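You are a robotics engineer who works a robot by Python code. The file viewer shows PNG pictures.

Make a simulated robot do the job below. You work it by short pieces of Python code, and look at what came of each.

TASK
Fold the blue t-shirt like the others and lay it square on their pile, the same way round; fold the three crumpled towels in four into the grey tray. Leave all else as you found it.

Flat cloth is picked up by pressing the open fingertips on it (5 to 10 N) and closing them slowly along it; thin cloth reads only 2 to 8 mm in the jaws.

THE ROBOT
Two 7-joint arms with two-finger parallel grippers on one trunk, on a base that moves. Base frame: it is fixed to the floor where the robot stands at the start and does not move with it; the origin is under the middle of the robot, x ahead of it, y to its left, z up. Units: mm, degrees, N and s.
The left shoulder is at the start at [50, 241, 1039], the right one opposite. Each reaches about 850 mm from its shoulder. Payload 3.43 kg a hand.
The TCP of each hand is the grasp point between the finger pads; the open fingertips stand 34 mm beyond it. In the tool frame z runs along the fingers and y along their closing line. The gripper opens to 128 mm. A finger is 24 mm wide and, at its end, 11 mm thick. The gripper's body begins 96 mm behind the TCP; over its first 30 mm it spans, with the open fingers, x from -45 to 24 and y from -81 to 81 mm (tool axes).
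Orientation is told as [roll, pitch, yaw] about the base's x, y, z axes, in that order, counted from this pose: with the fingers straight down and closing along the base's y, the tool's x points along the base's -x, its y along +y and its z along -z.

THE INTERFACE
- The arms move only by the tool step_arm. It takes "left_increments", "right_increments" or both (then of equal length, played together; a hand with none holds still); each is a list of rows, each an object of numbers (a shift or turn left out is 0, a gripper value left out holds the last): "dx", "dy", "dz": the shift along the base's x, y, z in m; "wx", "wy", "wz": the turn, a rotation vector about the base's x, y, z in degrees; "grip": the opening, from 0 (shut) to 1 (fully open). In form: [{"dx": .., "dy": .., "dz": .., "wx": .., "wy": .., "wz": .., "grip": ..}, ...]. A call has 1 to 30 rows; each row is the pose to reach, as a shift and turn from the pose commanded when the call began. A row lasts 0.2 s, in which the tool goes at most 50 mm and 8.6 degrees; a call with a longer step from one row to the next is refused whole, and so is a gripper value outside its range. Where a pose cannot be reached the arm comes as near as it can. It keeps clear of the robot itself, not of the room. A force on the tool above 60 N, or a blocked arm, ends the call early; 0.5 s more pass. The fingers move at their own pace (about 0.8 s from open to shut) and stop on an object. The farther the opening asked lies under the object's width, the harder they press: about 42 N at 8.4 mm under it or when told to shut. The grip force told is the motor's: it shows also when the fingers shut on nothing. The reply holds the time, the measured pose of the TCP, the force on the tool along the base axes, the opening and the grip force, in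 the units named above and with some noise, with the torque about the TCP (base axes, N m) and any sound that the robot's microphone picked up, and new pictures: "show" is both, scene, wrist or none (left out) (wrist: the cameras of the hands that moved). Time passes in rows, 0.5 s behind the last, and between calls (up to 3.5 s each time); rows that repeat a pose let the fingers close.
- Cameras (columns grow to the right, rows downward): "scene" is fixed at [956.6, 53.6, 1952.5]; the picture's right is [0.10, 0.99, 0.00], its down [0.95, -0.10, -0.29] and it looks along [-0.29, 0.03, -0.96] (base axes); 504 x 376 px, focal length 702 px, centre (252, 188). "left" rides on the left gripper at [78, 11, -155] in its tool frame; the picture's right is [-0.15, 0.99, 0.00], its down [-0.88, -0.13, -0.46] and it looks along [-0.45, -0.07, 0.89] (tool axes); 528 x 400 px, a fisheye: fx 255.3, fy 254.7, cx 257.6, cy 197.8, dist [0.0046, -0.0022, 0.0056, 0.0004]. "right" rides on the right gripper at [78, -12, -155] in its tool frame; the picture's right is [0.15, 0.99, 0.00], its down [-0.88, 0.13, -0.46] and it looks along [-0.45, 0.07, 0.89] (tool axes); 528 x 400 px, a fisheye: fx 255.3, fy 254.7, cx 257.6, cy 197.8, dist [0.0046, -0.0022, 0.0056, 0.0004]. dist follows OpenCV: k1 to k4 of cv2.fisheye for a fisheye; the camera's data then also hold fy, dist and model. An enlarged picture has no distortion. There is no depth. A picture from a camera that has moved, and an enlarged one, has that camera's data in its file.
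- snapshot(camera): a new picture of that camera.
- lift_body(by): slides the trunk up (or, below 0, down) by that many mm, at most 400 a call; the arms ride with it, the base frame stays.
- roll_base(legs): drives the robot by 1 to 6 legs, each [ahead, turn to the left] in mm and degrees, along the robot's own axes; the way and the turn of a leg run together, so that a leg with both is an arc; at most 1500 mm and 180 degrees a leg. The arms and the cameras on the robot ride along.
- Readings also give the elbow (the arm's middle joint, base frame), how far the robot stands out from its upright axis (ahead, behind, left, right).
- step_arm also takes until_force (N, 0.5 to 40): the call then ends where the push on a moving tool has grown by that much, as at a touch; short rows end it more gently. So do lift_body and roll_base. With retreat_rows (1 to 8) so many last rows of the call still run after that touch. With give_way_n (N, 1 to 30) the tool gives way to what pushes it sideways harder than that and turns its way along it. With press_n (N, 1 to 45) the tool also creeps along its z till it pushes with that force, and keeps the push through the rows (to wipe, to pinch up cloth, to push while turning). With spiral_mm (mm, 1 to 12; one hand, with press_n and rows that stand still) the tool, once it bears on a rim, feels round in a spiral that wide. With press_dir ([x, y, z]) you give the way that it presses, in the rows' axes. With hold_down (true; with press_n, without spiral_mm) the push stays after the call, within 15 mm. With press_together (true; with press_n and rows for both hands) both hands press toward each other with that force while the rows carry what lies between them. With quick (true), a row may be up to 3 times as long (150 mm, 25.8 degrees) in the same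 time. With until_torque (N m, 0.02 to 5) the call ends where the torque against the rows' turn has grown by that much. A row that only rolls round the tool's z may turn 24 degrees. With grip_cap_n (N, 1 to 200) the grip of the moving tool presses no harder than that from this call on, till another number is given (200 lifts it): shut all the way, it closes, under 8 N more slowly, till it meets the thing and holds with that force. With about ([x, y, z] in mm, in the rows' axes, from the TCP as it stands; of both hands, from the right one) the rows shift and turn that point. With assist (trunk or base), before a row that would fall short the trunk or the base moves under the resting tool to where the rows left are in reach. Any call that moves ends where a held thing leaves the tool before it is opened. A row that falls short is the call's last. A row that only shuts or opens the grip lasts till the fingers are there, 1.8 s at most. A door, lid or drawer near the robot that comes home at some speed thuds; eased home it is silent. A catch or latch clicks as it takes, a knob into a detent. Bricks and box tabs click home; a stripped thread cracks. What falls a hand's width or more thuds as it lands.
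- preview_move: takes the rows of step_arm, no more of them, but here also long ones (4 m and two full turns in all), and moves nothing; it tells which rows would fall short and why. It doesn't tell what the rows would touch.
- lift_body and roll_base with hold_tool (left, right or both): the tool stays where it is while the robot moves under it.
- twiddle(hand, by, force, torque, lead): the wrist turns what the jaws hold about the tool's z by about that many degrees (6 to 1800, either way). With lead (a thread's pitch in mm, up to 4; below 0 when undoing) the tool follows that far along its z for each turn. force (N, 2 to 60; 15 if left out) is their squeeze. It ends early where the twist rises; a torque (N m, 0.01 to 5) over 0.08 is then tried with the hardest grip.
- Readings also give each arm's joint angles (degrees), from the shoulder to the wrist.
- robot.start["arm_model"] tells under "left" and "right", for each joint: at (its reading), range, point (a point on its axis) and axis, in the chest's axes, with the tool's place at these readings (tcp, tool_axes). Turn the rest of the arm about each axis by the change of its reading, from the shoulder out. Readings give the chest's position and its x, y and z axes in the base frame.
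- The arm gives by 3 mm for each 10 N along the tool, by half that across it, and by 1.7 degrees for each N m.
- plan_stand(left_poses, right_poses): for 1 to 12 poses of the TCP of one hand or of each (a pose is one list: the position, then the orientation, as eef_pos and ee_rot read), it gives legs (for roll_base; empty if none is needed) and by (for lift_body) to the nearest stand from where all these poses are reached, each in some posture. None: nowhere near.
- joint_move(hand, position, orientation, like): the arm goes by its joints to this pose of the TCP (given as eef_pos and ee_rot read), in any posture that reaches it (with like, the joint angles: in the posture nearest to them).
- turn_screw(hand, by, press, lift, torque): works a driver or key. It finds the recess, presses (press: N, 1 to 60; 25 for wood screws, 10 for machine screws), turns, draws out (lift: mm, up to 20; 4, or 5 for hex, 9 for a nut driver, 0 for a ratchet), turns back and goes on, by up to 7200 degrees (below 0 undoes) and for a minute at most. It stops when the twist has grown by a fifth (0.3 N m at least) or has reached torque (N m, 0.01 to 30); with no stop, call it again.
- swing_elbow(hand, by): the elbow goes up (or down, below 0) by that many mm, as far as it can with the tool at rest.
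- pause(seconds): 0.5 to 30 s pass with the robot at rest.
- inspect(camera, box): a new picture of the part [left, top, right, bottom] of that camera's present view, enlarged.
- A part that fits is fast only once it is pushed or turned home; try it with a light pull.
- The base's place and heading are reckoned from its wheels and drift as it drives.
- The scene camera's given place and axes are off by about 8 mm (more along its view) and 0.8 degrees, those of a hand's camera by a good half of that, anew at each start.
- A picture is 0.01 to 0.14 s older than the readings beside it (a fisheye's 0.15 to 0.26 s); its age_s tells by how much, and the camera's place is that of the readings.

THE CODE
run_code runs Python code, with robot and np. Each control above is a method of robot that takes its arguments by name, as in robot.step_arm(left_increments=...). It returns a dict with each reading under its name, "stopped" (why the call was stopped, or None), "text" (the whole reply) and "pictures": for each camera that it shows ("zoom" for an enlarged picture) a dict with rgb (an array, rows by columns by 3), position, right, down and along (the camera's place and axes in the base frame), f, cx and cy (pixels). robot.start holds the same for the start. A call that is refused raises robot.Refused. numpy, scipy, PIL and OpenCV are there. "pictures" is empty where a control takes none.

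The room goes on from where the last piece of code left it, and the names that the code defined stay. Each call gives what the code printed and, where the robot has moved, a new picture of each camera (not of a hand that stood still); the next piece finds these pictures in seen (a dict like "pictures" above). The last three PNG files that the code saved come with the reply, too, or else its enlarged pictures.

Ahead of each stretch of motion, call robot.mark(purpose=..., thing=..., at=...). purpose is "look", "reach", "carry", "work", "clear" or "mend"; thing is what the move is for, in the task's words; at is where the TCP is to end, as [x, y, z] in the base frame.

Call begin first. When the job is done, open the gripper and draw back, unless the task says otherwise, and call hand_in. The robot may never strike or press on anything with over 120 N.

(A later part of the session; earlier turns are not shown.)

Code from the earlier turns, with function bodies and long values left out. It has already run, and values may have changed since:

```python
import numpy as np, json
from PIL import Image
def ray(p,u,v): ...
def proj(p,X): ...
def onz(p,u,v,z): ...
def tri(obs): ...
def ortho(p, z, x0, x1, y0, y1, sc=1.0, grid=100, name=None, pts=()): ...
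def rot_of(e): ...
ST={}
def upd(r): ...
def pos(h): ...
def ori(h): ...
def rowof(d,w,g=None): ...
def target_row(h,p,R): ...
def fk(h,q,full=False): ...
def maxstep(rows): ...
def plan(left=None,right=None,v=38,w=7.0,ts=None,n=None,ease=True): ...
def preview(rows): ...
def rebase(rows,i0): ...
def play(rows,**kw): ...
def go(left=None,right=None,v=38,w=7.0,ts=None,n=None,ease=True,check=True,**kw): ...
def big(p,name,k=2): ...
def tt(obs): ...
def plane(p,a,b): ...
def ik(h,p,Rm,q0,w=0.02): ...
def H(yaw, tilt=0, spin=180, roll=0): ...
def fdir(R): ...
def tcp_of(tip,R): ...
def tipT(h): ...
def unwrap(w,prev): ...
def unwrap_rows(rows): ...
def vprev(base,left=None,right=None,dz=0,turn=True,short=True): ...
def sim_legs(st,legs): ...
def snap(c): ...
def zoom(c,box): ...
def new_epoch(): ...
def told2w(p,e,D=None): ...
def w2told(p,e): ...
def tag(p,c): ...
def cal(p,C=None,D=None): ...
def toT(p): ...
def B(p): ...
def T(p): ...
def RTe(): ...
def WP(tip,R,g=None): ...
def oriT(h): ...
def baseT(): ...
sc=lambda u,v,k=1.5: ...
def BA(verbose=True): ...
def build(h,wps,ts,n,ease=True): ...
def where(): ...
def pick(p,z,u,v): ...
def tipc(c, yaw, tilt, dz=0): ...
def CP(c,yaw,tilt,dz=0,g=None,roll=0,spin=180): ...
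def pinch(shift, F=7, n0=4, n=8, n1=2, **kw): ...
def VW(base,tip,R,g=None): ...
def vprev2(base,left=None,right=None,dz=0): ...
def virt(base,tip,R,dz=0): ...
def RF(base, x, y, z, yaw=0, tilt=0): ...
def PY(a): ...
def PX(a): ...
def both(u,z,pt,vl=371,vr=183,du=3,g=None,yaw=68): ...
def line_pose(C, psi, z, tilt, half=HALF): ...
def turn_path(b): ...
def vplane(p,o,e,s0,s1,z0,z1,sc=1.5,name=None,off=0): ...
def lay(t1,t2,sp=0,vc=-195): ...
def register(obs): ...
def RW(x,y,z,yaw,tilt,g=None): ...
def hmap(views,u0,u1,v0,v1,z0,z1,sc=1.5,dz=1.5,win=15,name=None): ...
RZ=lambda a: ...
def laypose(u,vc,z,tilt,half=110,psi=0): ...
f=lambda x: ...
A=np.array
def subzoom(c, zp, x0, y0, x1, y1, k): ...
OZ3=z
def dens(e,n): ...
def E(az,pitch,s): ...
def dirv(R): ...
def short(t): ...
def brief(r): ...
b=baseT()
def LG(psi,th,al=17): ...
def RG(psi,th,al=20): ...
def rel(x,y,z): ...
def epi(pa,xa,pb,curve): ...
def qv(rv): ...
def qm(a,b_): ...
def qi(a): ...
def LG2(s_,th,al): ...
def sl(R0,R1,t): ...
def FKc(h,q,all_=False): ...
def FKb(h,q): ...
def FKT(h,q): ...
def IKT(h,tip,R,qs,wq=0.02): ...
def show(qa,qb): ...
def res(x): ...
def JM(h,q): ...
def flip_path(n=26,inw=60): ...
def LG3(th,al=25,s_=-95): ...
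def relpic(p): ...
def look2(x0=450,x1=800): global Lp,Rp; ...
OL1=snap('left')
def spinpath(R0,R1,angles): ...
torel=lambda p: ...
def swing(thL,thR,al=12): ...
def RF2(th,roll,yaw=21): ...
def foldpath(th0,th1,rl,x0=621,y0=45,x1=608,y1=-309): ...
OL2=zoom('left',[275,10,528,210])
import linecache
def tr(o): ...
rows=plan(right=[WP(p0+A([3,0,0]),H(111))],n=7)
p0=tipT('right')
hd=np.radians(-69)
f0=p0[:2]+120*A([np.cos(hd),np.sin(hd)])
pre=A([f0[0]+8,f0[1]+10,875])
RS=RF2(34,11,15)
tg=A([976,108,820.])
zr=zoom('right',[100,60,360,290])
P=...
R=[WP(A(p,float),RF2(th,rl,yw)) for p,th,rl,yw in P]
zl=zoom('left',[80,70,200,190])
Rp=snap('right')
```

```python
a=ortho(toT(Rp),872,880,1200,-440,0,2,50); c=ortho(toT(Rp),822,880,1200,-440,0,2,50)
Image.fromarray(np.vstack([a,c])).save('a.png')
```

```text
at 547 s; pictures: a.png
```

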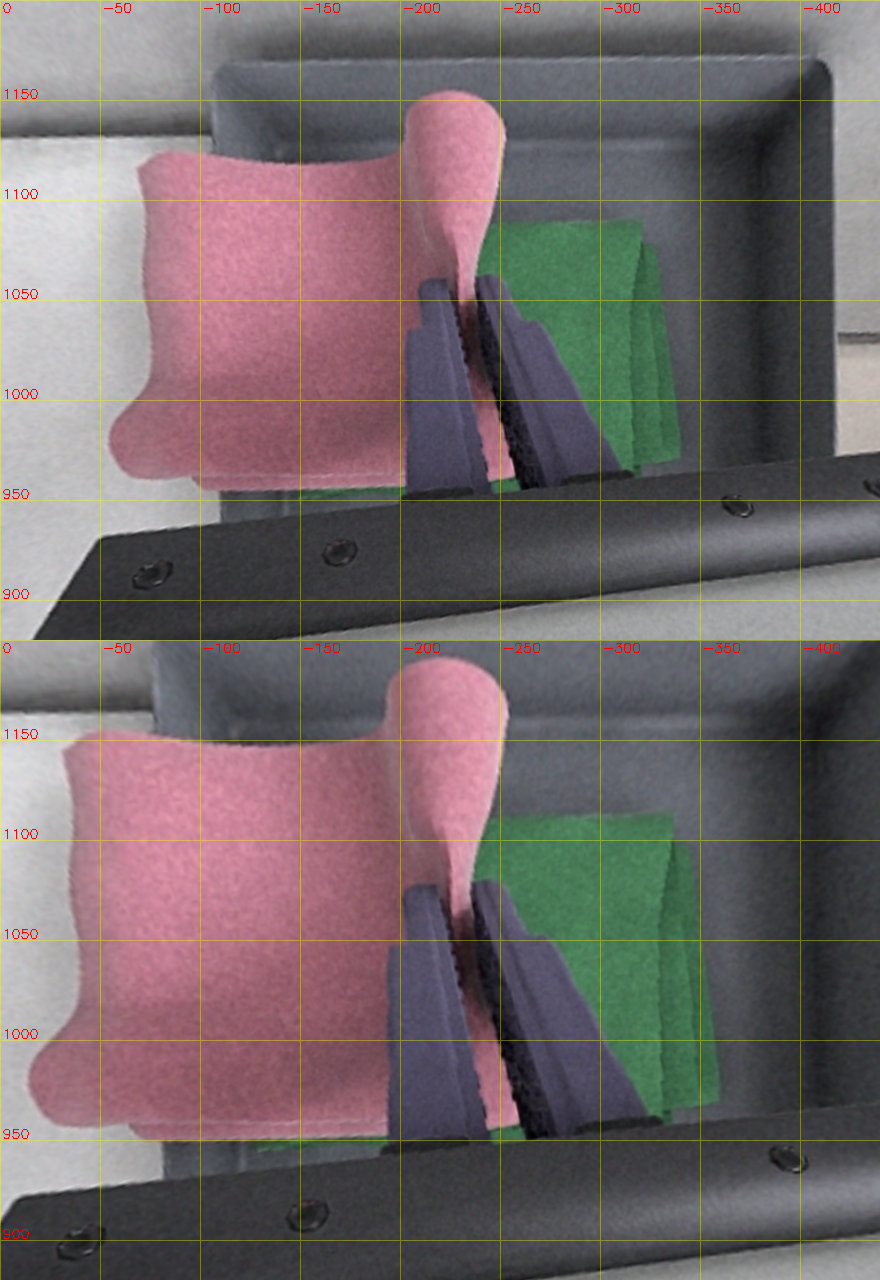

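```python
P=[((1030,-275,908),39,8,0),((1028,-310,892),40,8,0),((1027,-327,880),41,8,0)]
go(right=[WP(A(p,float),RF2(th,rl,yw)) for p,th,rl,yw in P],v=14)
where()
zl=zoom('left',[80,70,200,190]); big(zl,'a.png',1.4)
Rp=snap('right'); zr=zoom('right',[80,60,360,300]); big(zr,'b.png',1.6)
ortho(toT(Rp),845,880,1200,-440,-60,2.4,50,'c.png');
```

```text
t 551.0 stopped: None []
left tip [692.7 448.8 980.1] dir [ 0.48 -0.54 -0.69] w 32.8 F [-1.0, 0.9, 2.1] q [65.1, 49.7, -56.7, 111.0, 90.9, -63.6, 46.1]
right tip [1026.6 -327.   880. ] dir [ 0.65  0.13 -0.75] w 9.6 F [3.7, -1.7, -0.1] q [65.3, 71.8, -66.2, 28.7, -64.4, 51.4, -38.2]
base [247.2 214.2  21. ] chest z 1157.4
at 551 s; pictures: scene, right, a.png, b.png, c.png
```

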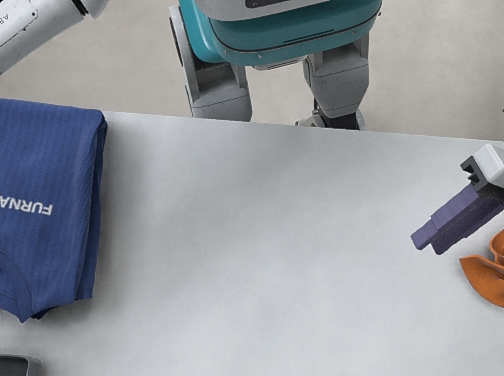

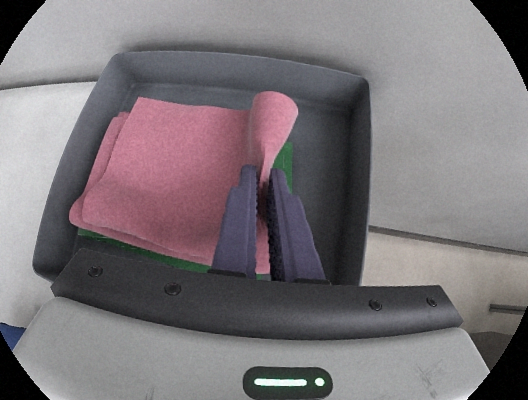

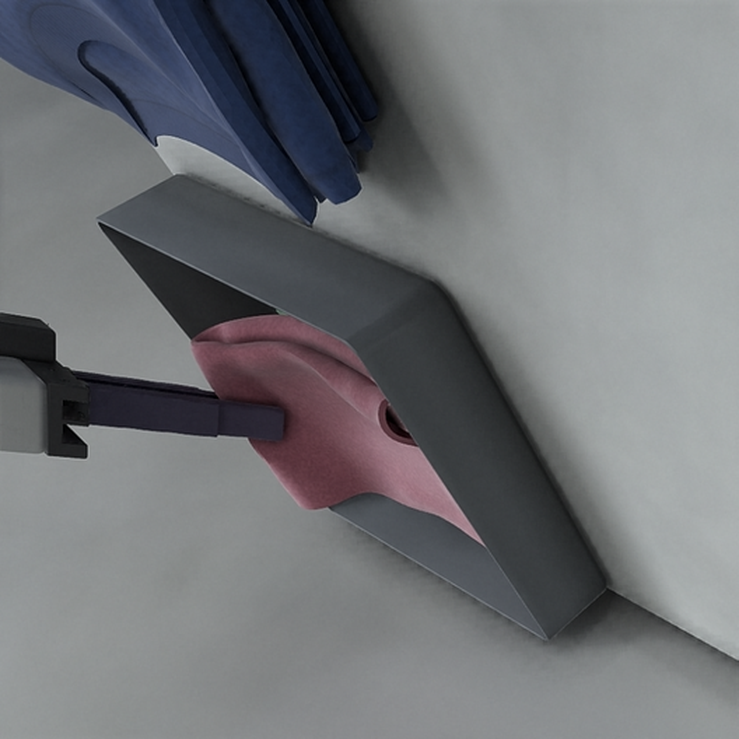

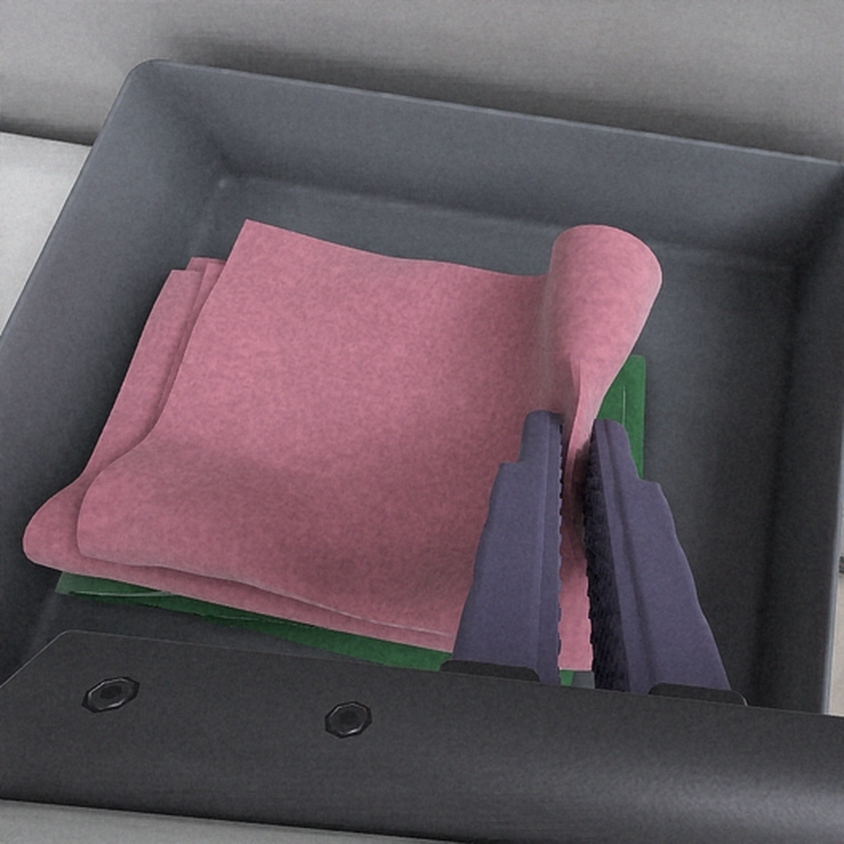

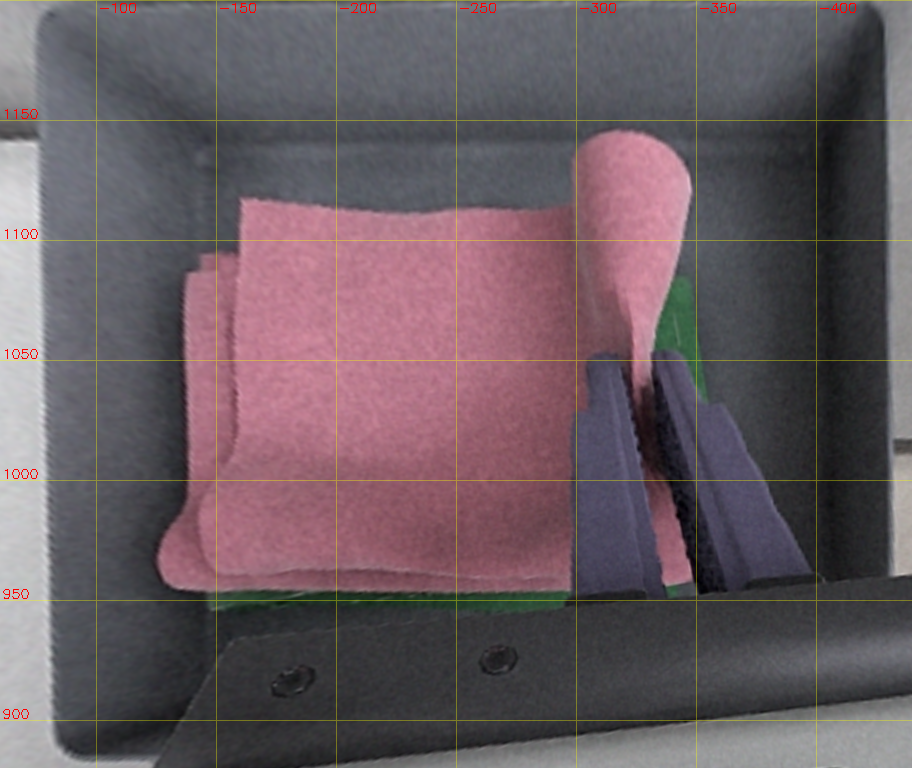

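```python
RR=RF2(42,10,0)
R=[WP(A([1026,-331,848.]),RR,0),WP(A([1026,-352,847.]),RR,52),WP(A([1018,-348,895.]),RF2(42,6,0),52),WP(A([985,-290,965.]),RF2(40,0,0),50)]
robot.mark(purpose='clear',thing='pink towel in the tray',at=[float(x) for x in R[-1][0]])
go(right=R,ts=[0.27,0.55,0.76,1],n=16)
where()
Rp=snap('right'); zr=zoom('right',[140,60,400,300]); big(zr,'b.png',1.6)
ortho(toT(Rp),842,880,1200,-440,-60,2.4,50,'c.png');
```

```text
PREVIEW: right hand would fall short: row 5, 6, 7, 8, 9, 10 (row 5: joint 4 at its end (1 is at the shoulder); short by 5.0 mm and 0.0 degrees; another posture of the arm reaches the last pose; with assist the robot looks for a place from which the rows are in reach)
Traceback (most recent call last):
  File "code243", line 4, in <module>
    go(right=R,ts=[0.27,0.55,0.76,1],n=16)
    ~~^^^^^^^^^^^^^^^^^^^^^^^^^^^^^^^^^^^^
  File "code6", line 76, in go
    print('PREVIEW:',t); raise RuntimeError('not in reach')
                         ^^^^^^^^^^^^^^^^^^^^^^^^^^^^^^^^^^
RuntimeError: not in reach
at 551 s; pictures: scene
```

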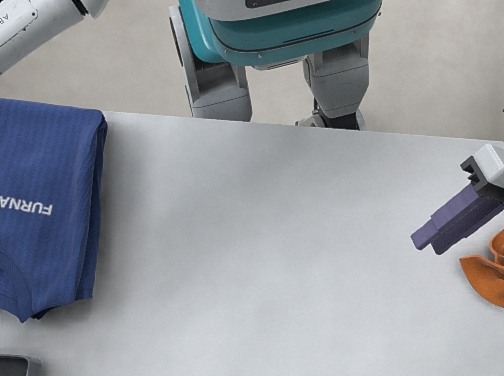

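```python
RR=RF2(44,3,0)
R=[WP(A([1026,-331,848.]),RR,0),WP(A([1026,-352,848.]),RR,52),WP(A([1018,-348,895.]),RF2(43,2,0),52),WP(A([985,-290,965.]),RF2(40,0,0),50)]
go(right=R,ts=[0.27,0.55,0.76,1],n=16)
where()
Rp=snap('right'); zr=zoom('right',[140,60,400,300]); big(zr,'b.png',1.6)
ortho(toT(Rp),842,880,1200,-440,-60,2.4,50,'c.png');
```

```text
t 554.6 stopped: None []
left tip [692.8 448.8 980. ] dir [ 0.48 -0.54 -0.69] w 32.8 F [-1.3, 0.5, 2.2] q [65.1, 49.7, -56.7, 111.0, 90.9, -63.6, 46.1]
right tip [ 985.9 -291.2  964.8] dir [ 0.64  0.   -0.76] w 51.6 F [1.0, -1.1, -2.6] q [68.8, 90.0, -66.0, 70.1, -91.6, 52.4, 1.4]
base [247.2 214.2  21. ] chest z 1157.4
at 555 s; pictures: scene, right, b.png, c.png
```

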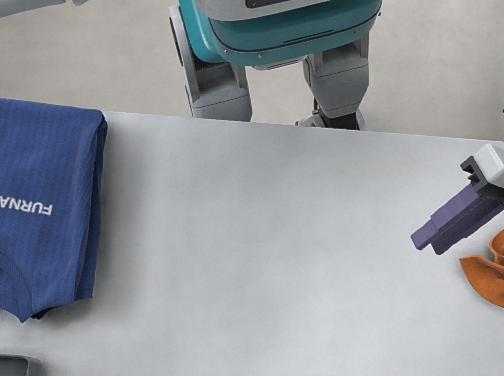

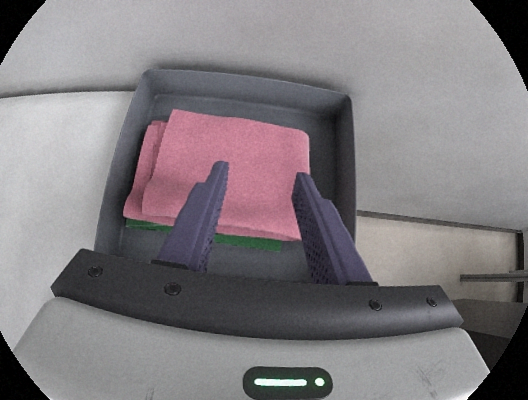

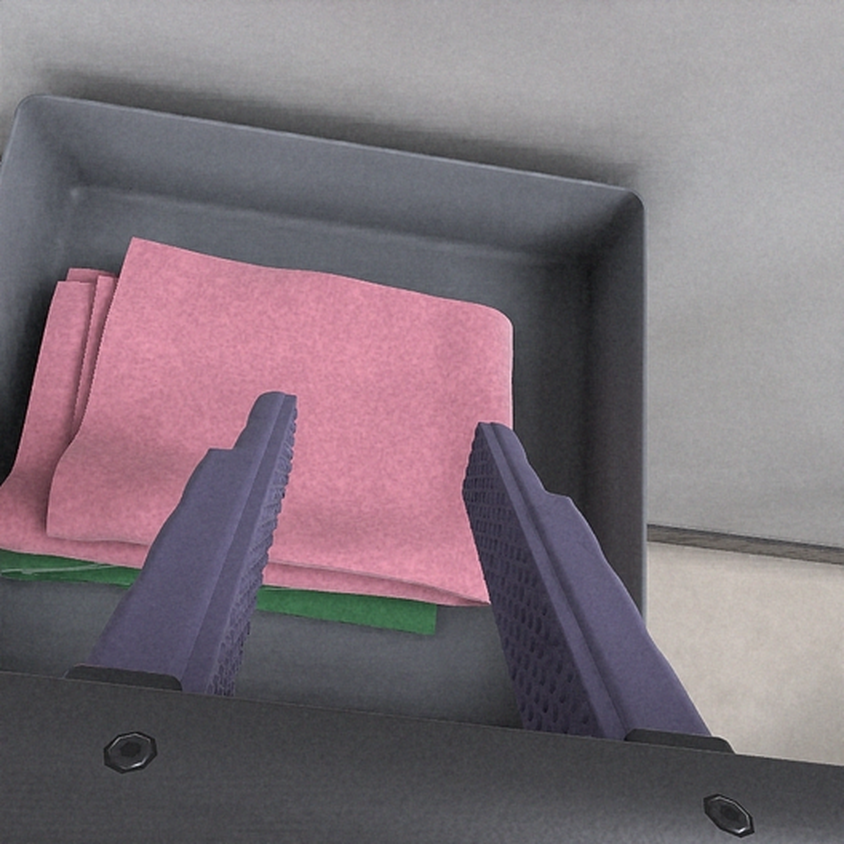

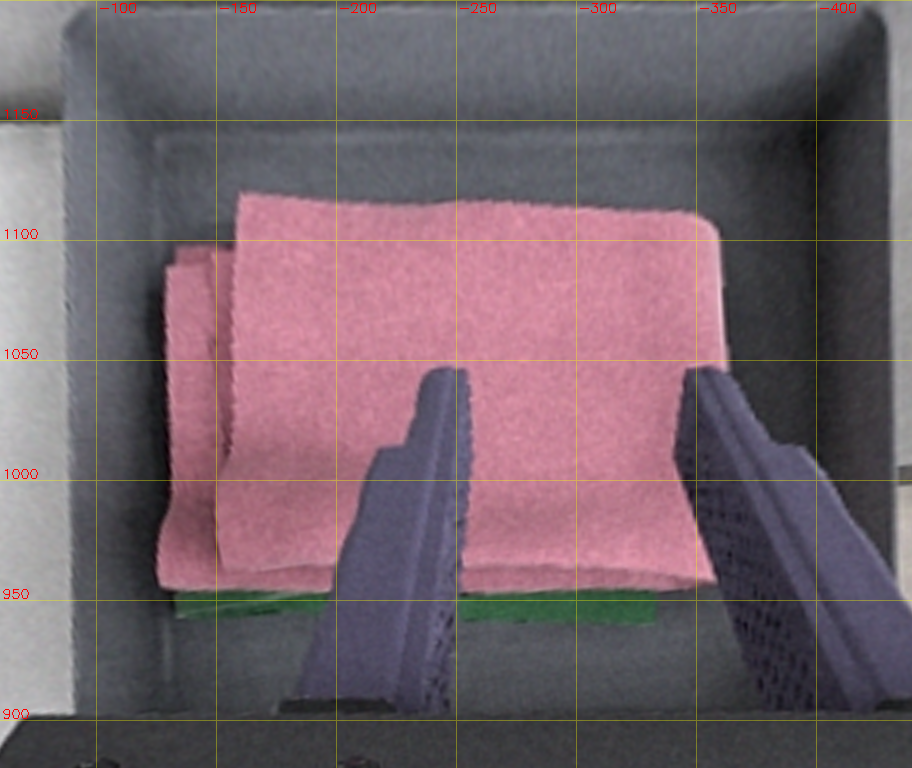

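```python
ZA=zoom('right',[120,85,220,185])
RN=RF2(32,-10,25)
pre=A([1066,-160,895.])
print(short(vprev2(b,right=[(pre,RN),(A([1075,-160,850.]),RN)])))
robot.mark(purpose='mend',thing='top corner of the pink towel',at=[float(x) for x in B(tcp_of(A([1075,-160,850.]),RN))])
go(right=[WP(pre,RN,50)],v=28)
where()
ZB=zoom('right',[200,70,340,210]); big(ZA,'a.png',1.5); big(ZB,'b.png',1.5)
```

```text
OK
t 556.4 stopped: None []
left tip [692.8 448.8 980.1] dir [ 0.48 -0.54 -0.69] w 32.8 F [-1.0, 1.0, 2.2] q [65.1, 49.7, -56.7, 111.0, 90.9, -63.6, 46.1]
right tip [1065.4 -159.6  894.9] dir [ 0.55  0.07 -0.84] w 51.6 F [1.5, -4.1, -2.5] q [72.2, 63.7, -66.2, 51.3, -100.9, 57.8, -15.5]
base [247.2 214.2  21. ] chest z 1157.4
at 556 s; pictures: scene, right, a.png, b.png
```

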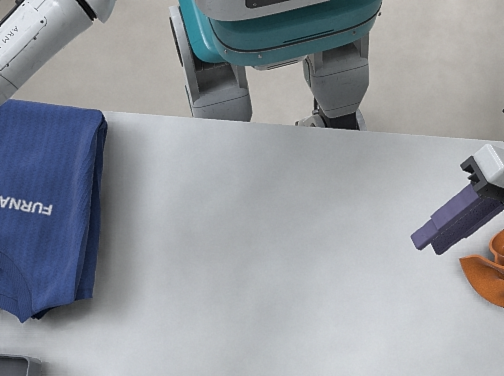

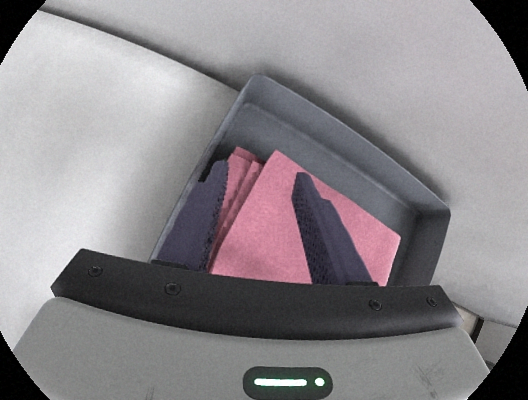

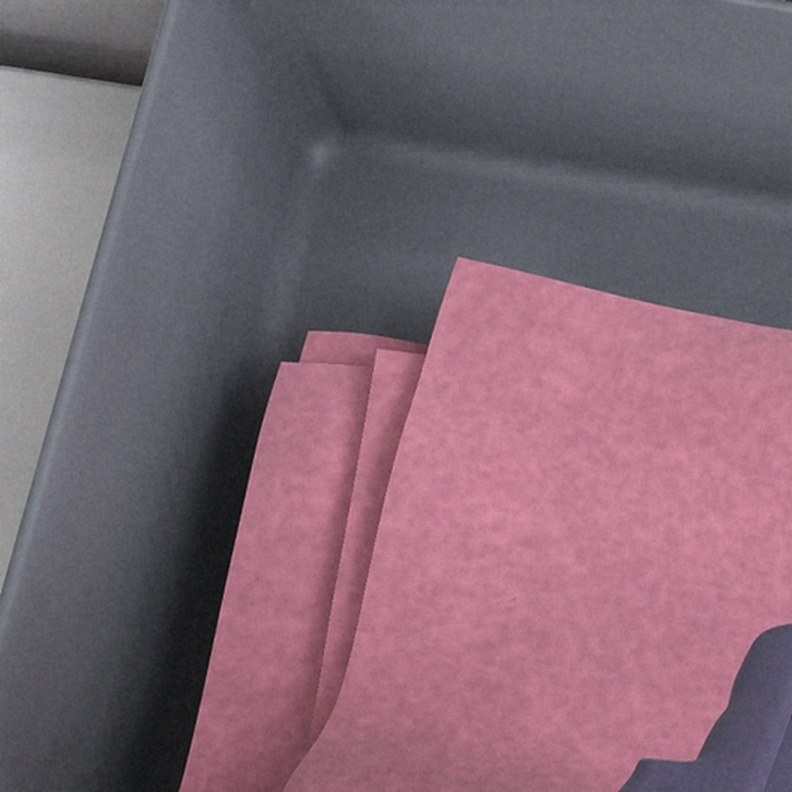

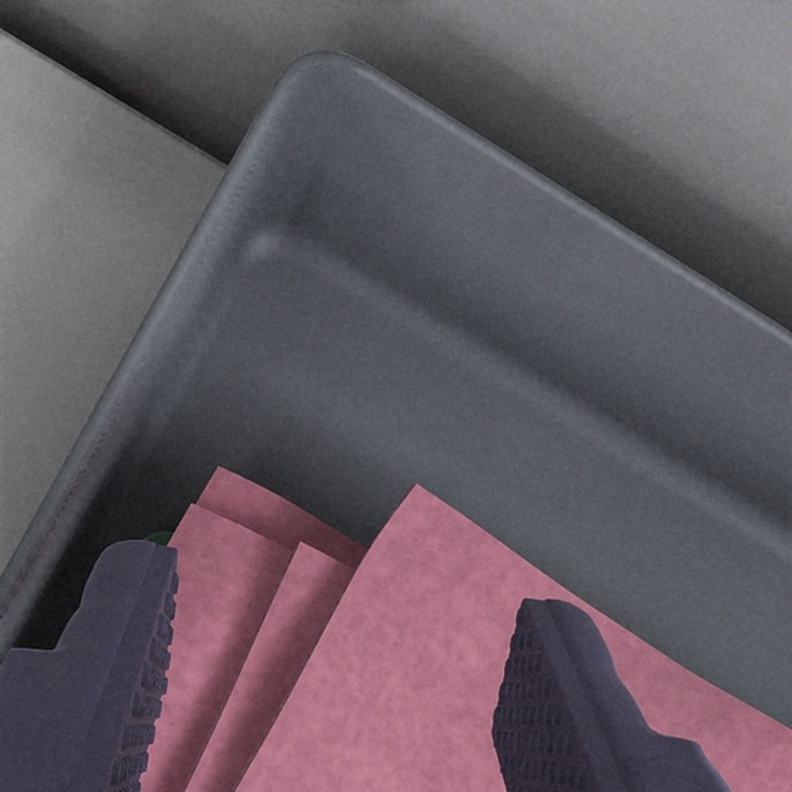

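```python
k=1.5
C=[]
for n,a_,b_ in (('1',(458,257),(416,484)),('2',(376,349),(300,542)),('3',(281,362),(192,503)),('4',(308,331),(219,466))):
    X,e=tt([(ZA,a_[0]/k,a_[1]/k),(ZB,b_[0]/k,b_[1]/k)]); C.append(X); print(n,X,e)
C=A(C); print(np.linalg.norm(C[:,None,:2]-C[None,:,:2],axis=2).round(0))
ortho(toT(snap('right')),840,960,1170,-260,-90,4,20,'c.png');
```

```text
1 [1111. -166.  854.] [0.1, 0.1]
2 [1091. -151.  848.] [0.2, 0.2]
3 [1089. -130.  840.] [0.4, 0.4]
4 [1101. -131.  834.] [0.4, 0.4]
[[ 0. 25. 42. 36.]
 [25.  0. 21. 22.]
 [42. 21.  0. 12.]
 [36. 22. 12.  0.]]
at 556 s; pictures: c.png
```

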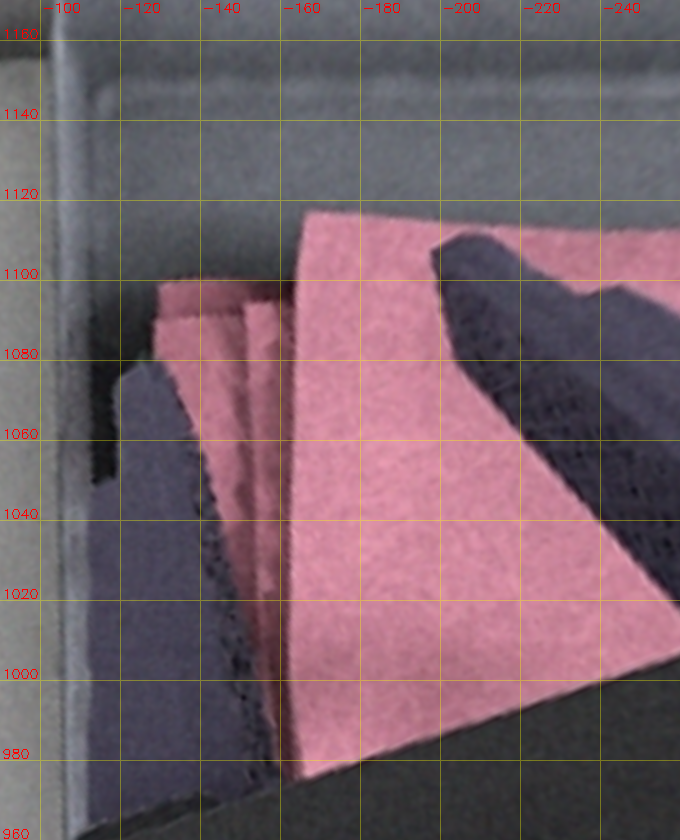

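```python
tg=A([1063,-158,845.])
cl=RN.apply([0,1,0]); cl=cl*np.sign(cl[1]); print(cl)
go(right=[WP(tg,RN,46)],v=14)
print(ST['right_wrist_force'])
sh=A([cl[0],cl[1],0])*11.5
go(right=[WP(tg+sh+[0,0,-1],RN,23)],n=6,ease=False)
print(ST['right_wrist_force'])
zc=zoom('right',[200,90,340,230]); big(zc,'a.png',1.5)
go(right=[WP(tg+sh+[0,0,22],RN,23),WP(tg+sh+[-12,-8,62],RN,44)],v=20)
where()
ZC_=zoom('right',[200,70,340,210]); big(ZC_,'b.png',1.5)
ortho(toT(snap('right')),846,900,1170,-400,-90,3,20,'c.png');
```

```text
[-0.33279974  0.93142806 -0.14726201]
t 558.0 stopped: None []
[0.8, -1.0, -1.1]
t 559.6 stopped: None []
[1.9, -2.5, -1.0]
t 560.8 stopped: None []
left tip [692.7 448.7 980.1] dir [ 0.48 -0.54 -0.69] w 32.8 F [-1.1, 1.0, 2.2] q [65.0, 49.7, -56.7, 111.0, 90.8, -63.5, 46.1]
right tip [1047.  -155.6  906.8] dir [ 0.54  0.06 -0.84] w 43.6 F [1.3, -0.1, -1.1] q [73.2, 68.3, -68.7, 60.1, -101.4, 58.8, -9.8]
base [247.2 214.2  21. ] chest z 1158.0
at 561 s; pictures: scene, right, a.png, b.png, c.png
```

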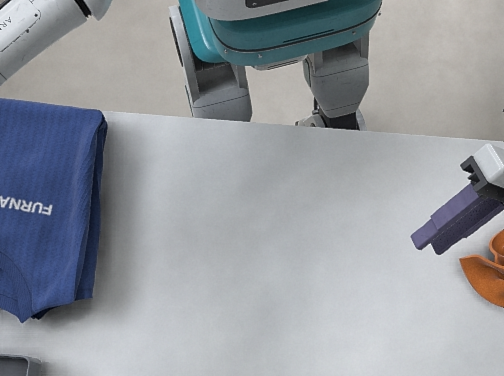

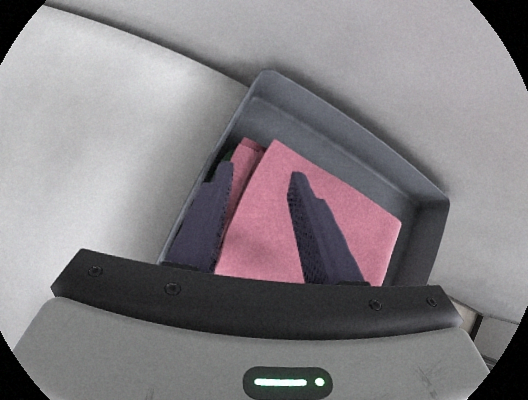

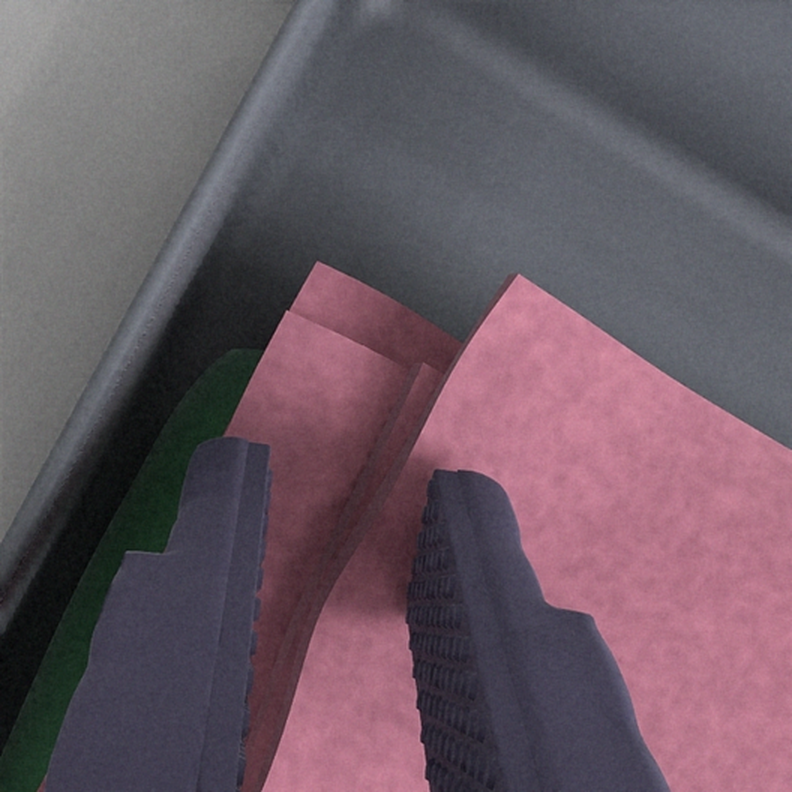

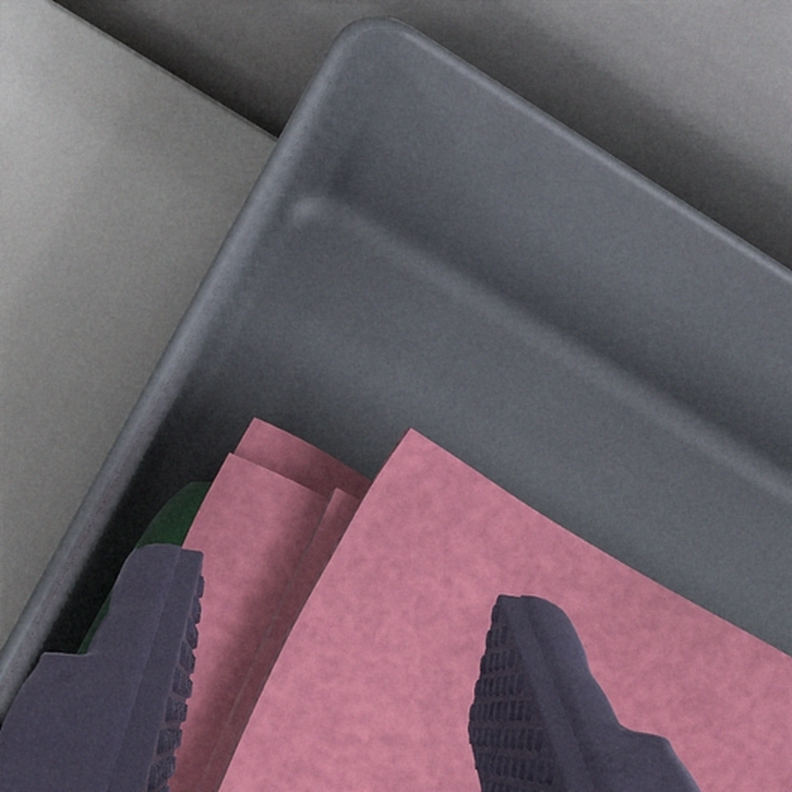

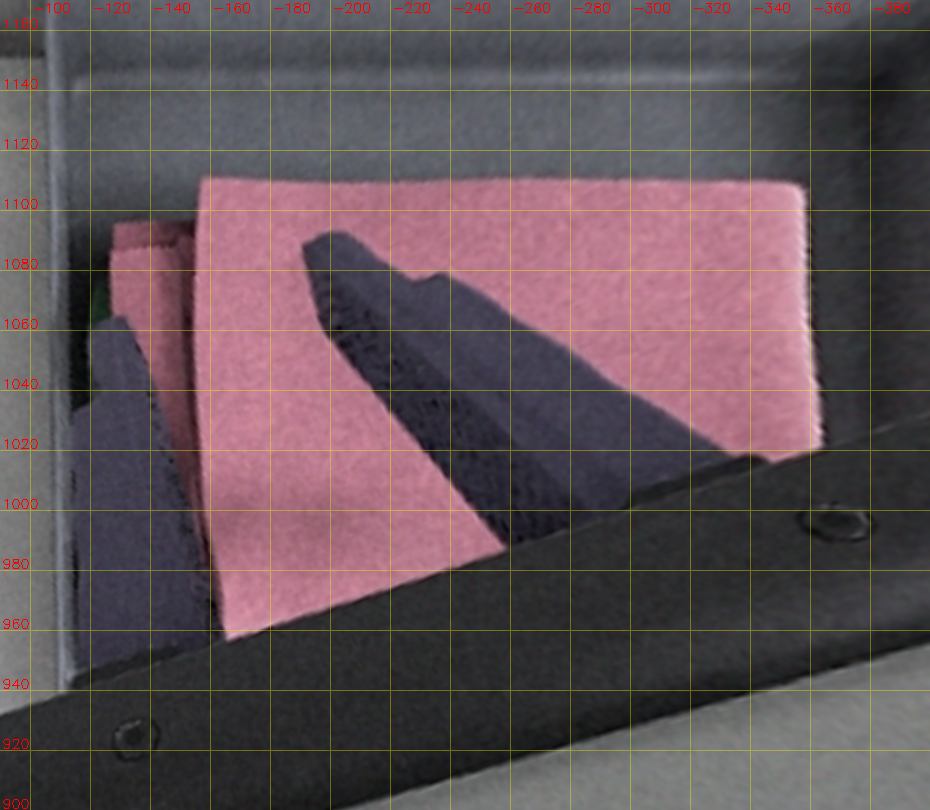

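```python
RN2=RF2(32,-11,32)
cl=RN2.apply([0,1,0]); cl=cl*np.sign(cl[1]); print(cl)
tg=A([1064,-155,838.])
go(right=[WP(tg+[-3,0,25],RN2,46),WP(tg,RN2,46)],v=16)
print(ST['right_wrist_force'])
sh=A([cl[0],cl[1],0])*10
go(right=[WP(tg+sh+[0,0,-1],RN2,26)],n=6,ease=False)
print(ST['right_wrist_force'])
zc=zoom('right',[200,90,340,230]); big(zc,'a.png',1.5)
go(right=[WP(tg+sh+[0,0,26],RN2,26),WP(tg+sh+[-20,-8,70],RN2,44)],v=20)
where()
ZC_=zoom('right',[200,70,340,210]); big(ZC_,'b.png',1.5)
ortho(toT(snap('right')),846,900,1170,-400,-90,3,20,'c.png');
```

```text
[-0.43443416  0.88604898 -0.16181521]
t 562.5 stopped: None []
[2.7, -3.2, 1.3]
t 564.0 stopped: None []
[2.4, -4.5, 2.3]
t 565.3 stopped: None []
left tip [692.7 448.8 980.1] dir [ 0.48 -0.54 -0.69] w 32.8 F [-1.0, 1.0, 2.1] q [65.0, 49.7, -56.7, 111.0, 90.8, -63.5, 46.1]
right tip [1039.7 -153.7  907.2] dir [ 0.55  0.12 -0.83] w 43.6 F [3.1, -2.2, -2.1] q [70.9, 70.4, -66.6, 61.3, -96.9, 57.8, -18.8]
base [247.2 214.2  21. ] chest z 1158.0
at 565 s; pictures: scene, right, a.png, b.png, c.png
```

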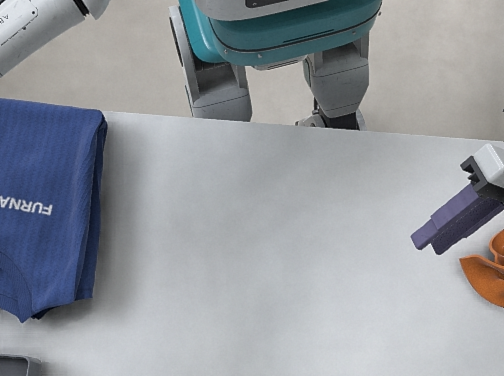

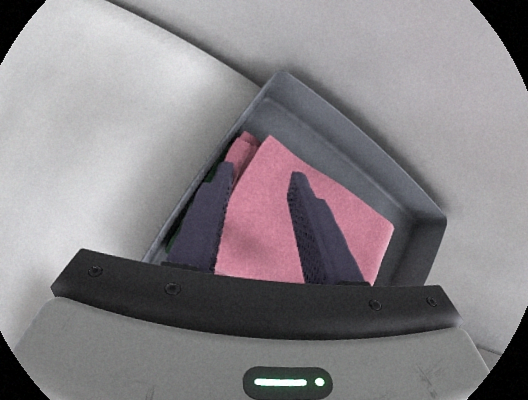

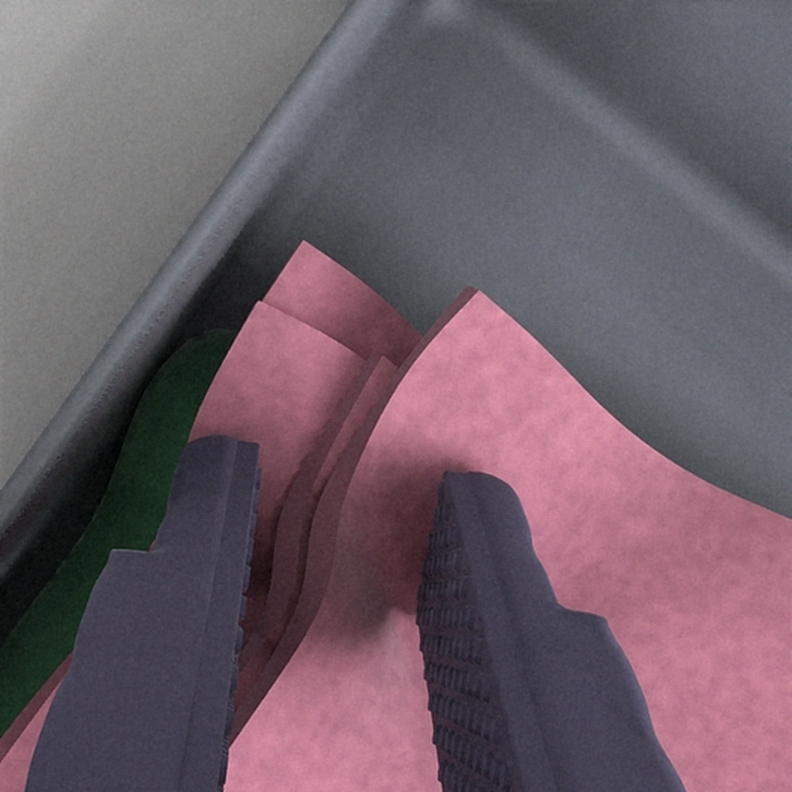

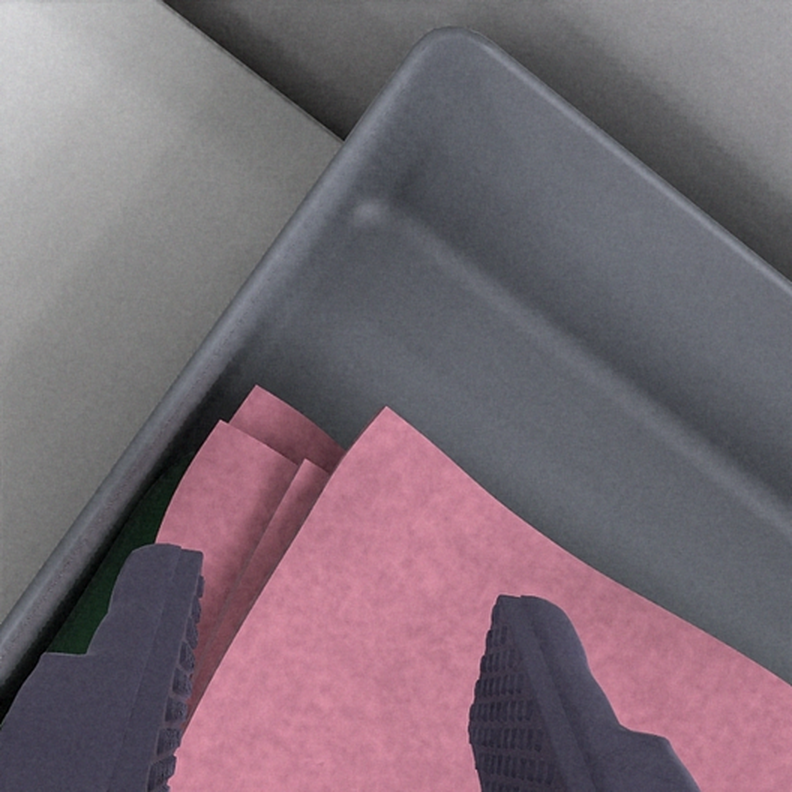

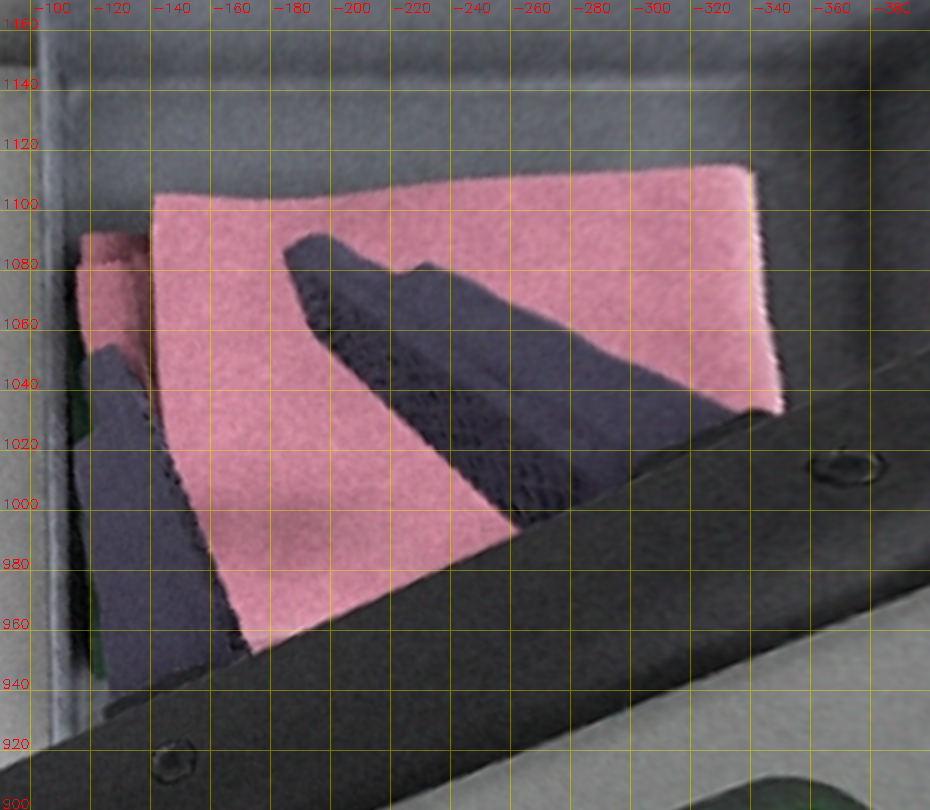

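```python
big(OL2,'a.png',1.7)
try:
    big(OZ3,'b.png',1.7)
except Exception as e: print(e)
zo=zoom('left',[400,50,528,220]); big(zo,'c.png',1.6)
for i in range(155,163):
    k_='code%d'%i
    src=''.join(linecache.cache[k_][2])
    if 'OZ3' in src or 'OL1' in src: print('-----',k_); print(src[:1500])
```

```text
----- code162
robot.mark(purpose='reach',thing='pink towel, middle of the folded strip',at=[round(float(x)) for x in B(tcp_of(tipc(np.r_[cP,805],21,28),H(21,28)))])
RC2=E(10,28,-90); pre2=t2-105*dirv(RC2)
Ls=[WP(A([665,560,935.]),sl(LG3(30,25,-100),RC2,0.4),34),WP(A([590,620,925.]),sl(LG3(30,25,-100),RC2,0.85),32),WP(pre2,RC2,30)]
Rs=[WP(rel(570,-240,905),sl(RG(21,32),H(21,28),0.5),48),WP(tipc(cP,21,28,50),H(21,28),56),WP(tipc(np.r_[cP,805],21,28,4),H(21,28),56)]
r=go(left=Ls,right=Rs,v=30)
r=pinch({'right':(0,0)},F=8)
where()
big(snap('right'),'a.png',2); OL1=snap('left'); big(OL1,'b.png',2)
at 565 s; pictures: a.png, b.png, c.png
```

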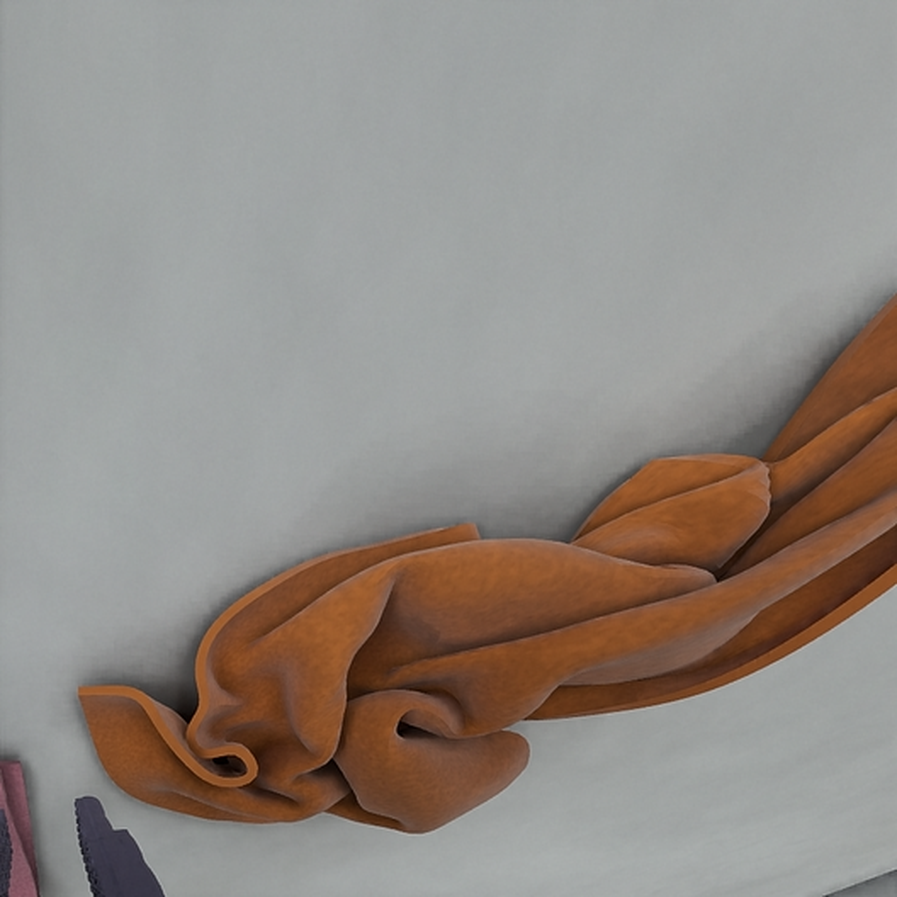

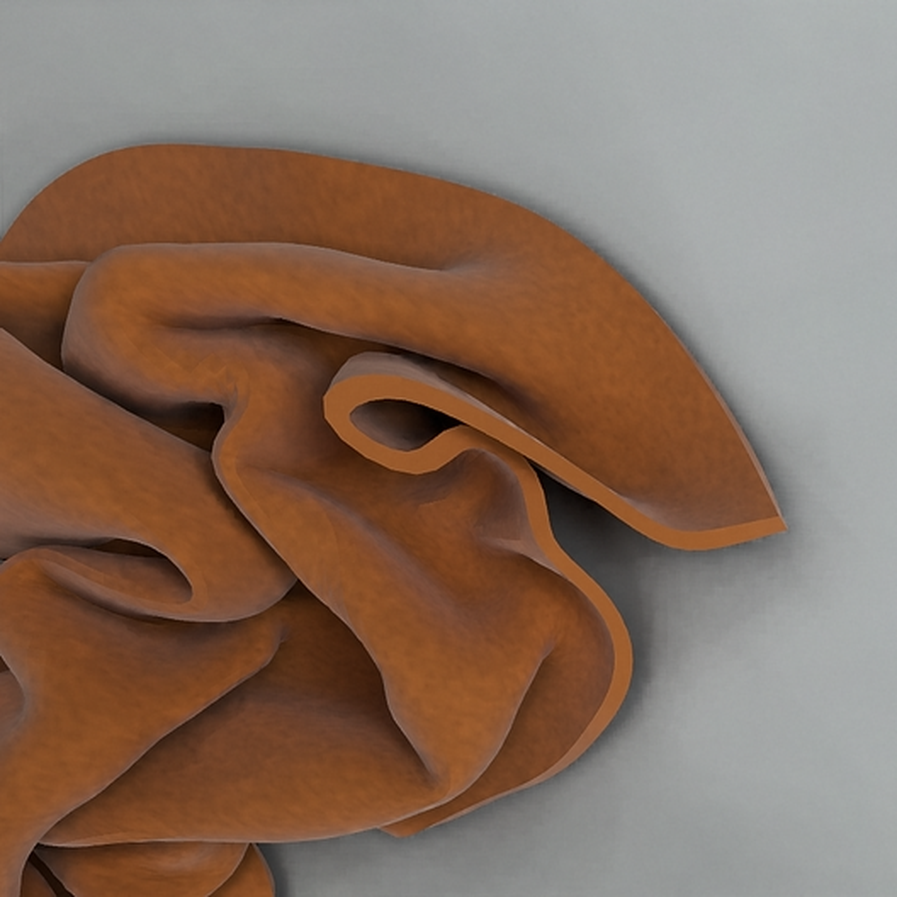

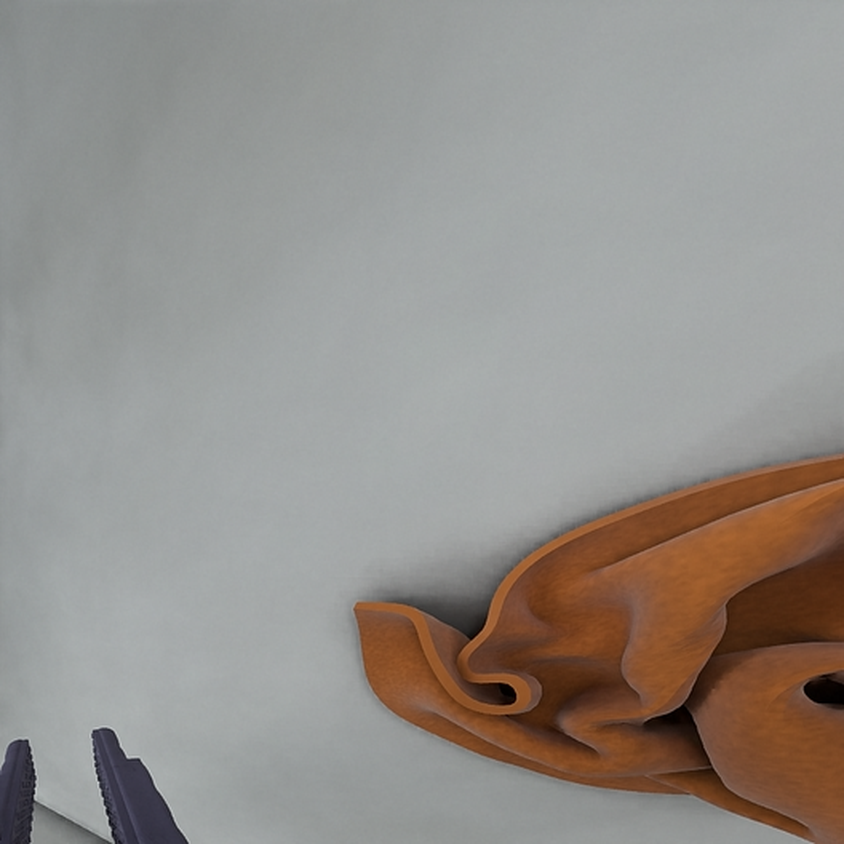

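```python
k=1.7
def cmatch(pa,a_,pb,curve,ka=1.7,kb=1.7):
    curve=A(curve,float); s=np.linspace(0,len(curve)-1,200); cx=np.interp(s,range(len(curve)),curve[:,0]); cy=np.interp(s,range(len(curve)),curve[:,1])
    best=None; PA=toT(pa); PB=toT(pb)
    for x,y in zip(cx,cy):
        X,e=tri([(PA,a_[0]/ka,a_[1]/ka),(PB,x/kb,y/kb)]); o,d=ray(PB,x/kb,y/kb); ee=np.linalg.norm(np.cross(X-o,d))
        if best is None or ee<best[0]: best=(ee,X,(round(x),round(y)))
    return best[1].round(0),round(best[0],1),best[2]
print('C1',tt([(OL2,80/k,690/k),(OZ3,783/k,522/k),(zo,356/1.6,605/1.6)]))
print('E1',tt([(OL2,128/k,692/k),(OZ3,678/k,541/k),(zo,412/1.6,612/1.6)]))
print('loop',tt([(OL2,252/k,765/k),(OZ3,335/k,405/k),(zo,535/1.6,692/1.6)]))
print('C2',tt([(OL2,473/k,526/k),(OZ3,405/k,833/k)]))
cv=[(405,833),(470,805),(540,772),(590,728),(620,680),(620,630),(590,590),(548,550)]
for a_ in[(430,532),(380,543),(320,560),(260,590),(215,630),(200,670)]: print(a_,cmatch(OL2,a_,OZ3,cv))
print('far edge from C1');
for a_ in[(760,470),(720,390),(660,310),(560,225),(400,165)]: print(onz(toT(OZ3),a_[0]/k,a_[1]/k,805).round(0))
print(toT(OL2)['position'].round(0),toT(OZ3)['position'].round(0),toT(zo)['position'].round(0))
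ortho(toT(OZ3),815,540,790,510,760,3.4,20,'a.png');
ortho(toT(OL1),815,480,790,510,880,2.6,20,'b.png');
```

```text
C1 (array([673., 547., 808.]), [2.9, 3.1, 1.2])
E1 (array([666., 571., 818.]), [1.1, 2.4, 1.4])
loop (array([683., 635., 840.]), [3.5, 2.4, 3.1])
C2 (array([588., 625., 871.]), [4.0, 4.0])
(430, 532) (array([589., 638., 848.]), np.float64(0.1), (412, 830))
(380, 543) (array([595., 629., 841.]), np.float64(0.1), (460, 809))
(320, 560) (array([602., 607., 848.]), np.float64(0.1), (513, 785))
(260, 590) (array([605., 564., 896.]), np.float64(0.0), (535, 774))
(215, 630) (array([604., 535., 939.]), np.float64(0.0), (518, 782))
(200, 670) (array([601., 523., 964.]), np.float64(0.0), (481, 800))
far edge from C1
[684. 550. 805.]
[701. 558. 805.]
[718. 570. 805.]
[734. 592. 805.]
[744. 630. 805.]
[ 586.  499. 1007.] [ 607.  394. 1123.] [ 540.  531. 1081.]
at 565 s; pictures: a.png, b.png
```

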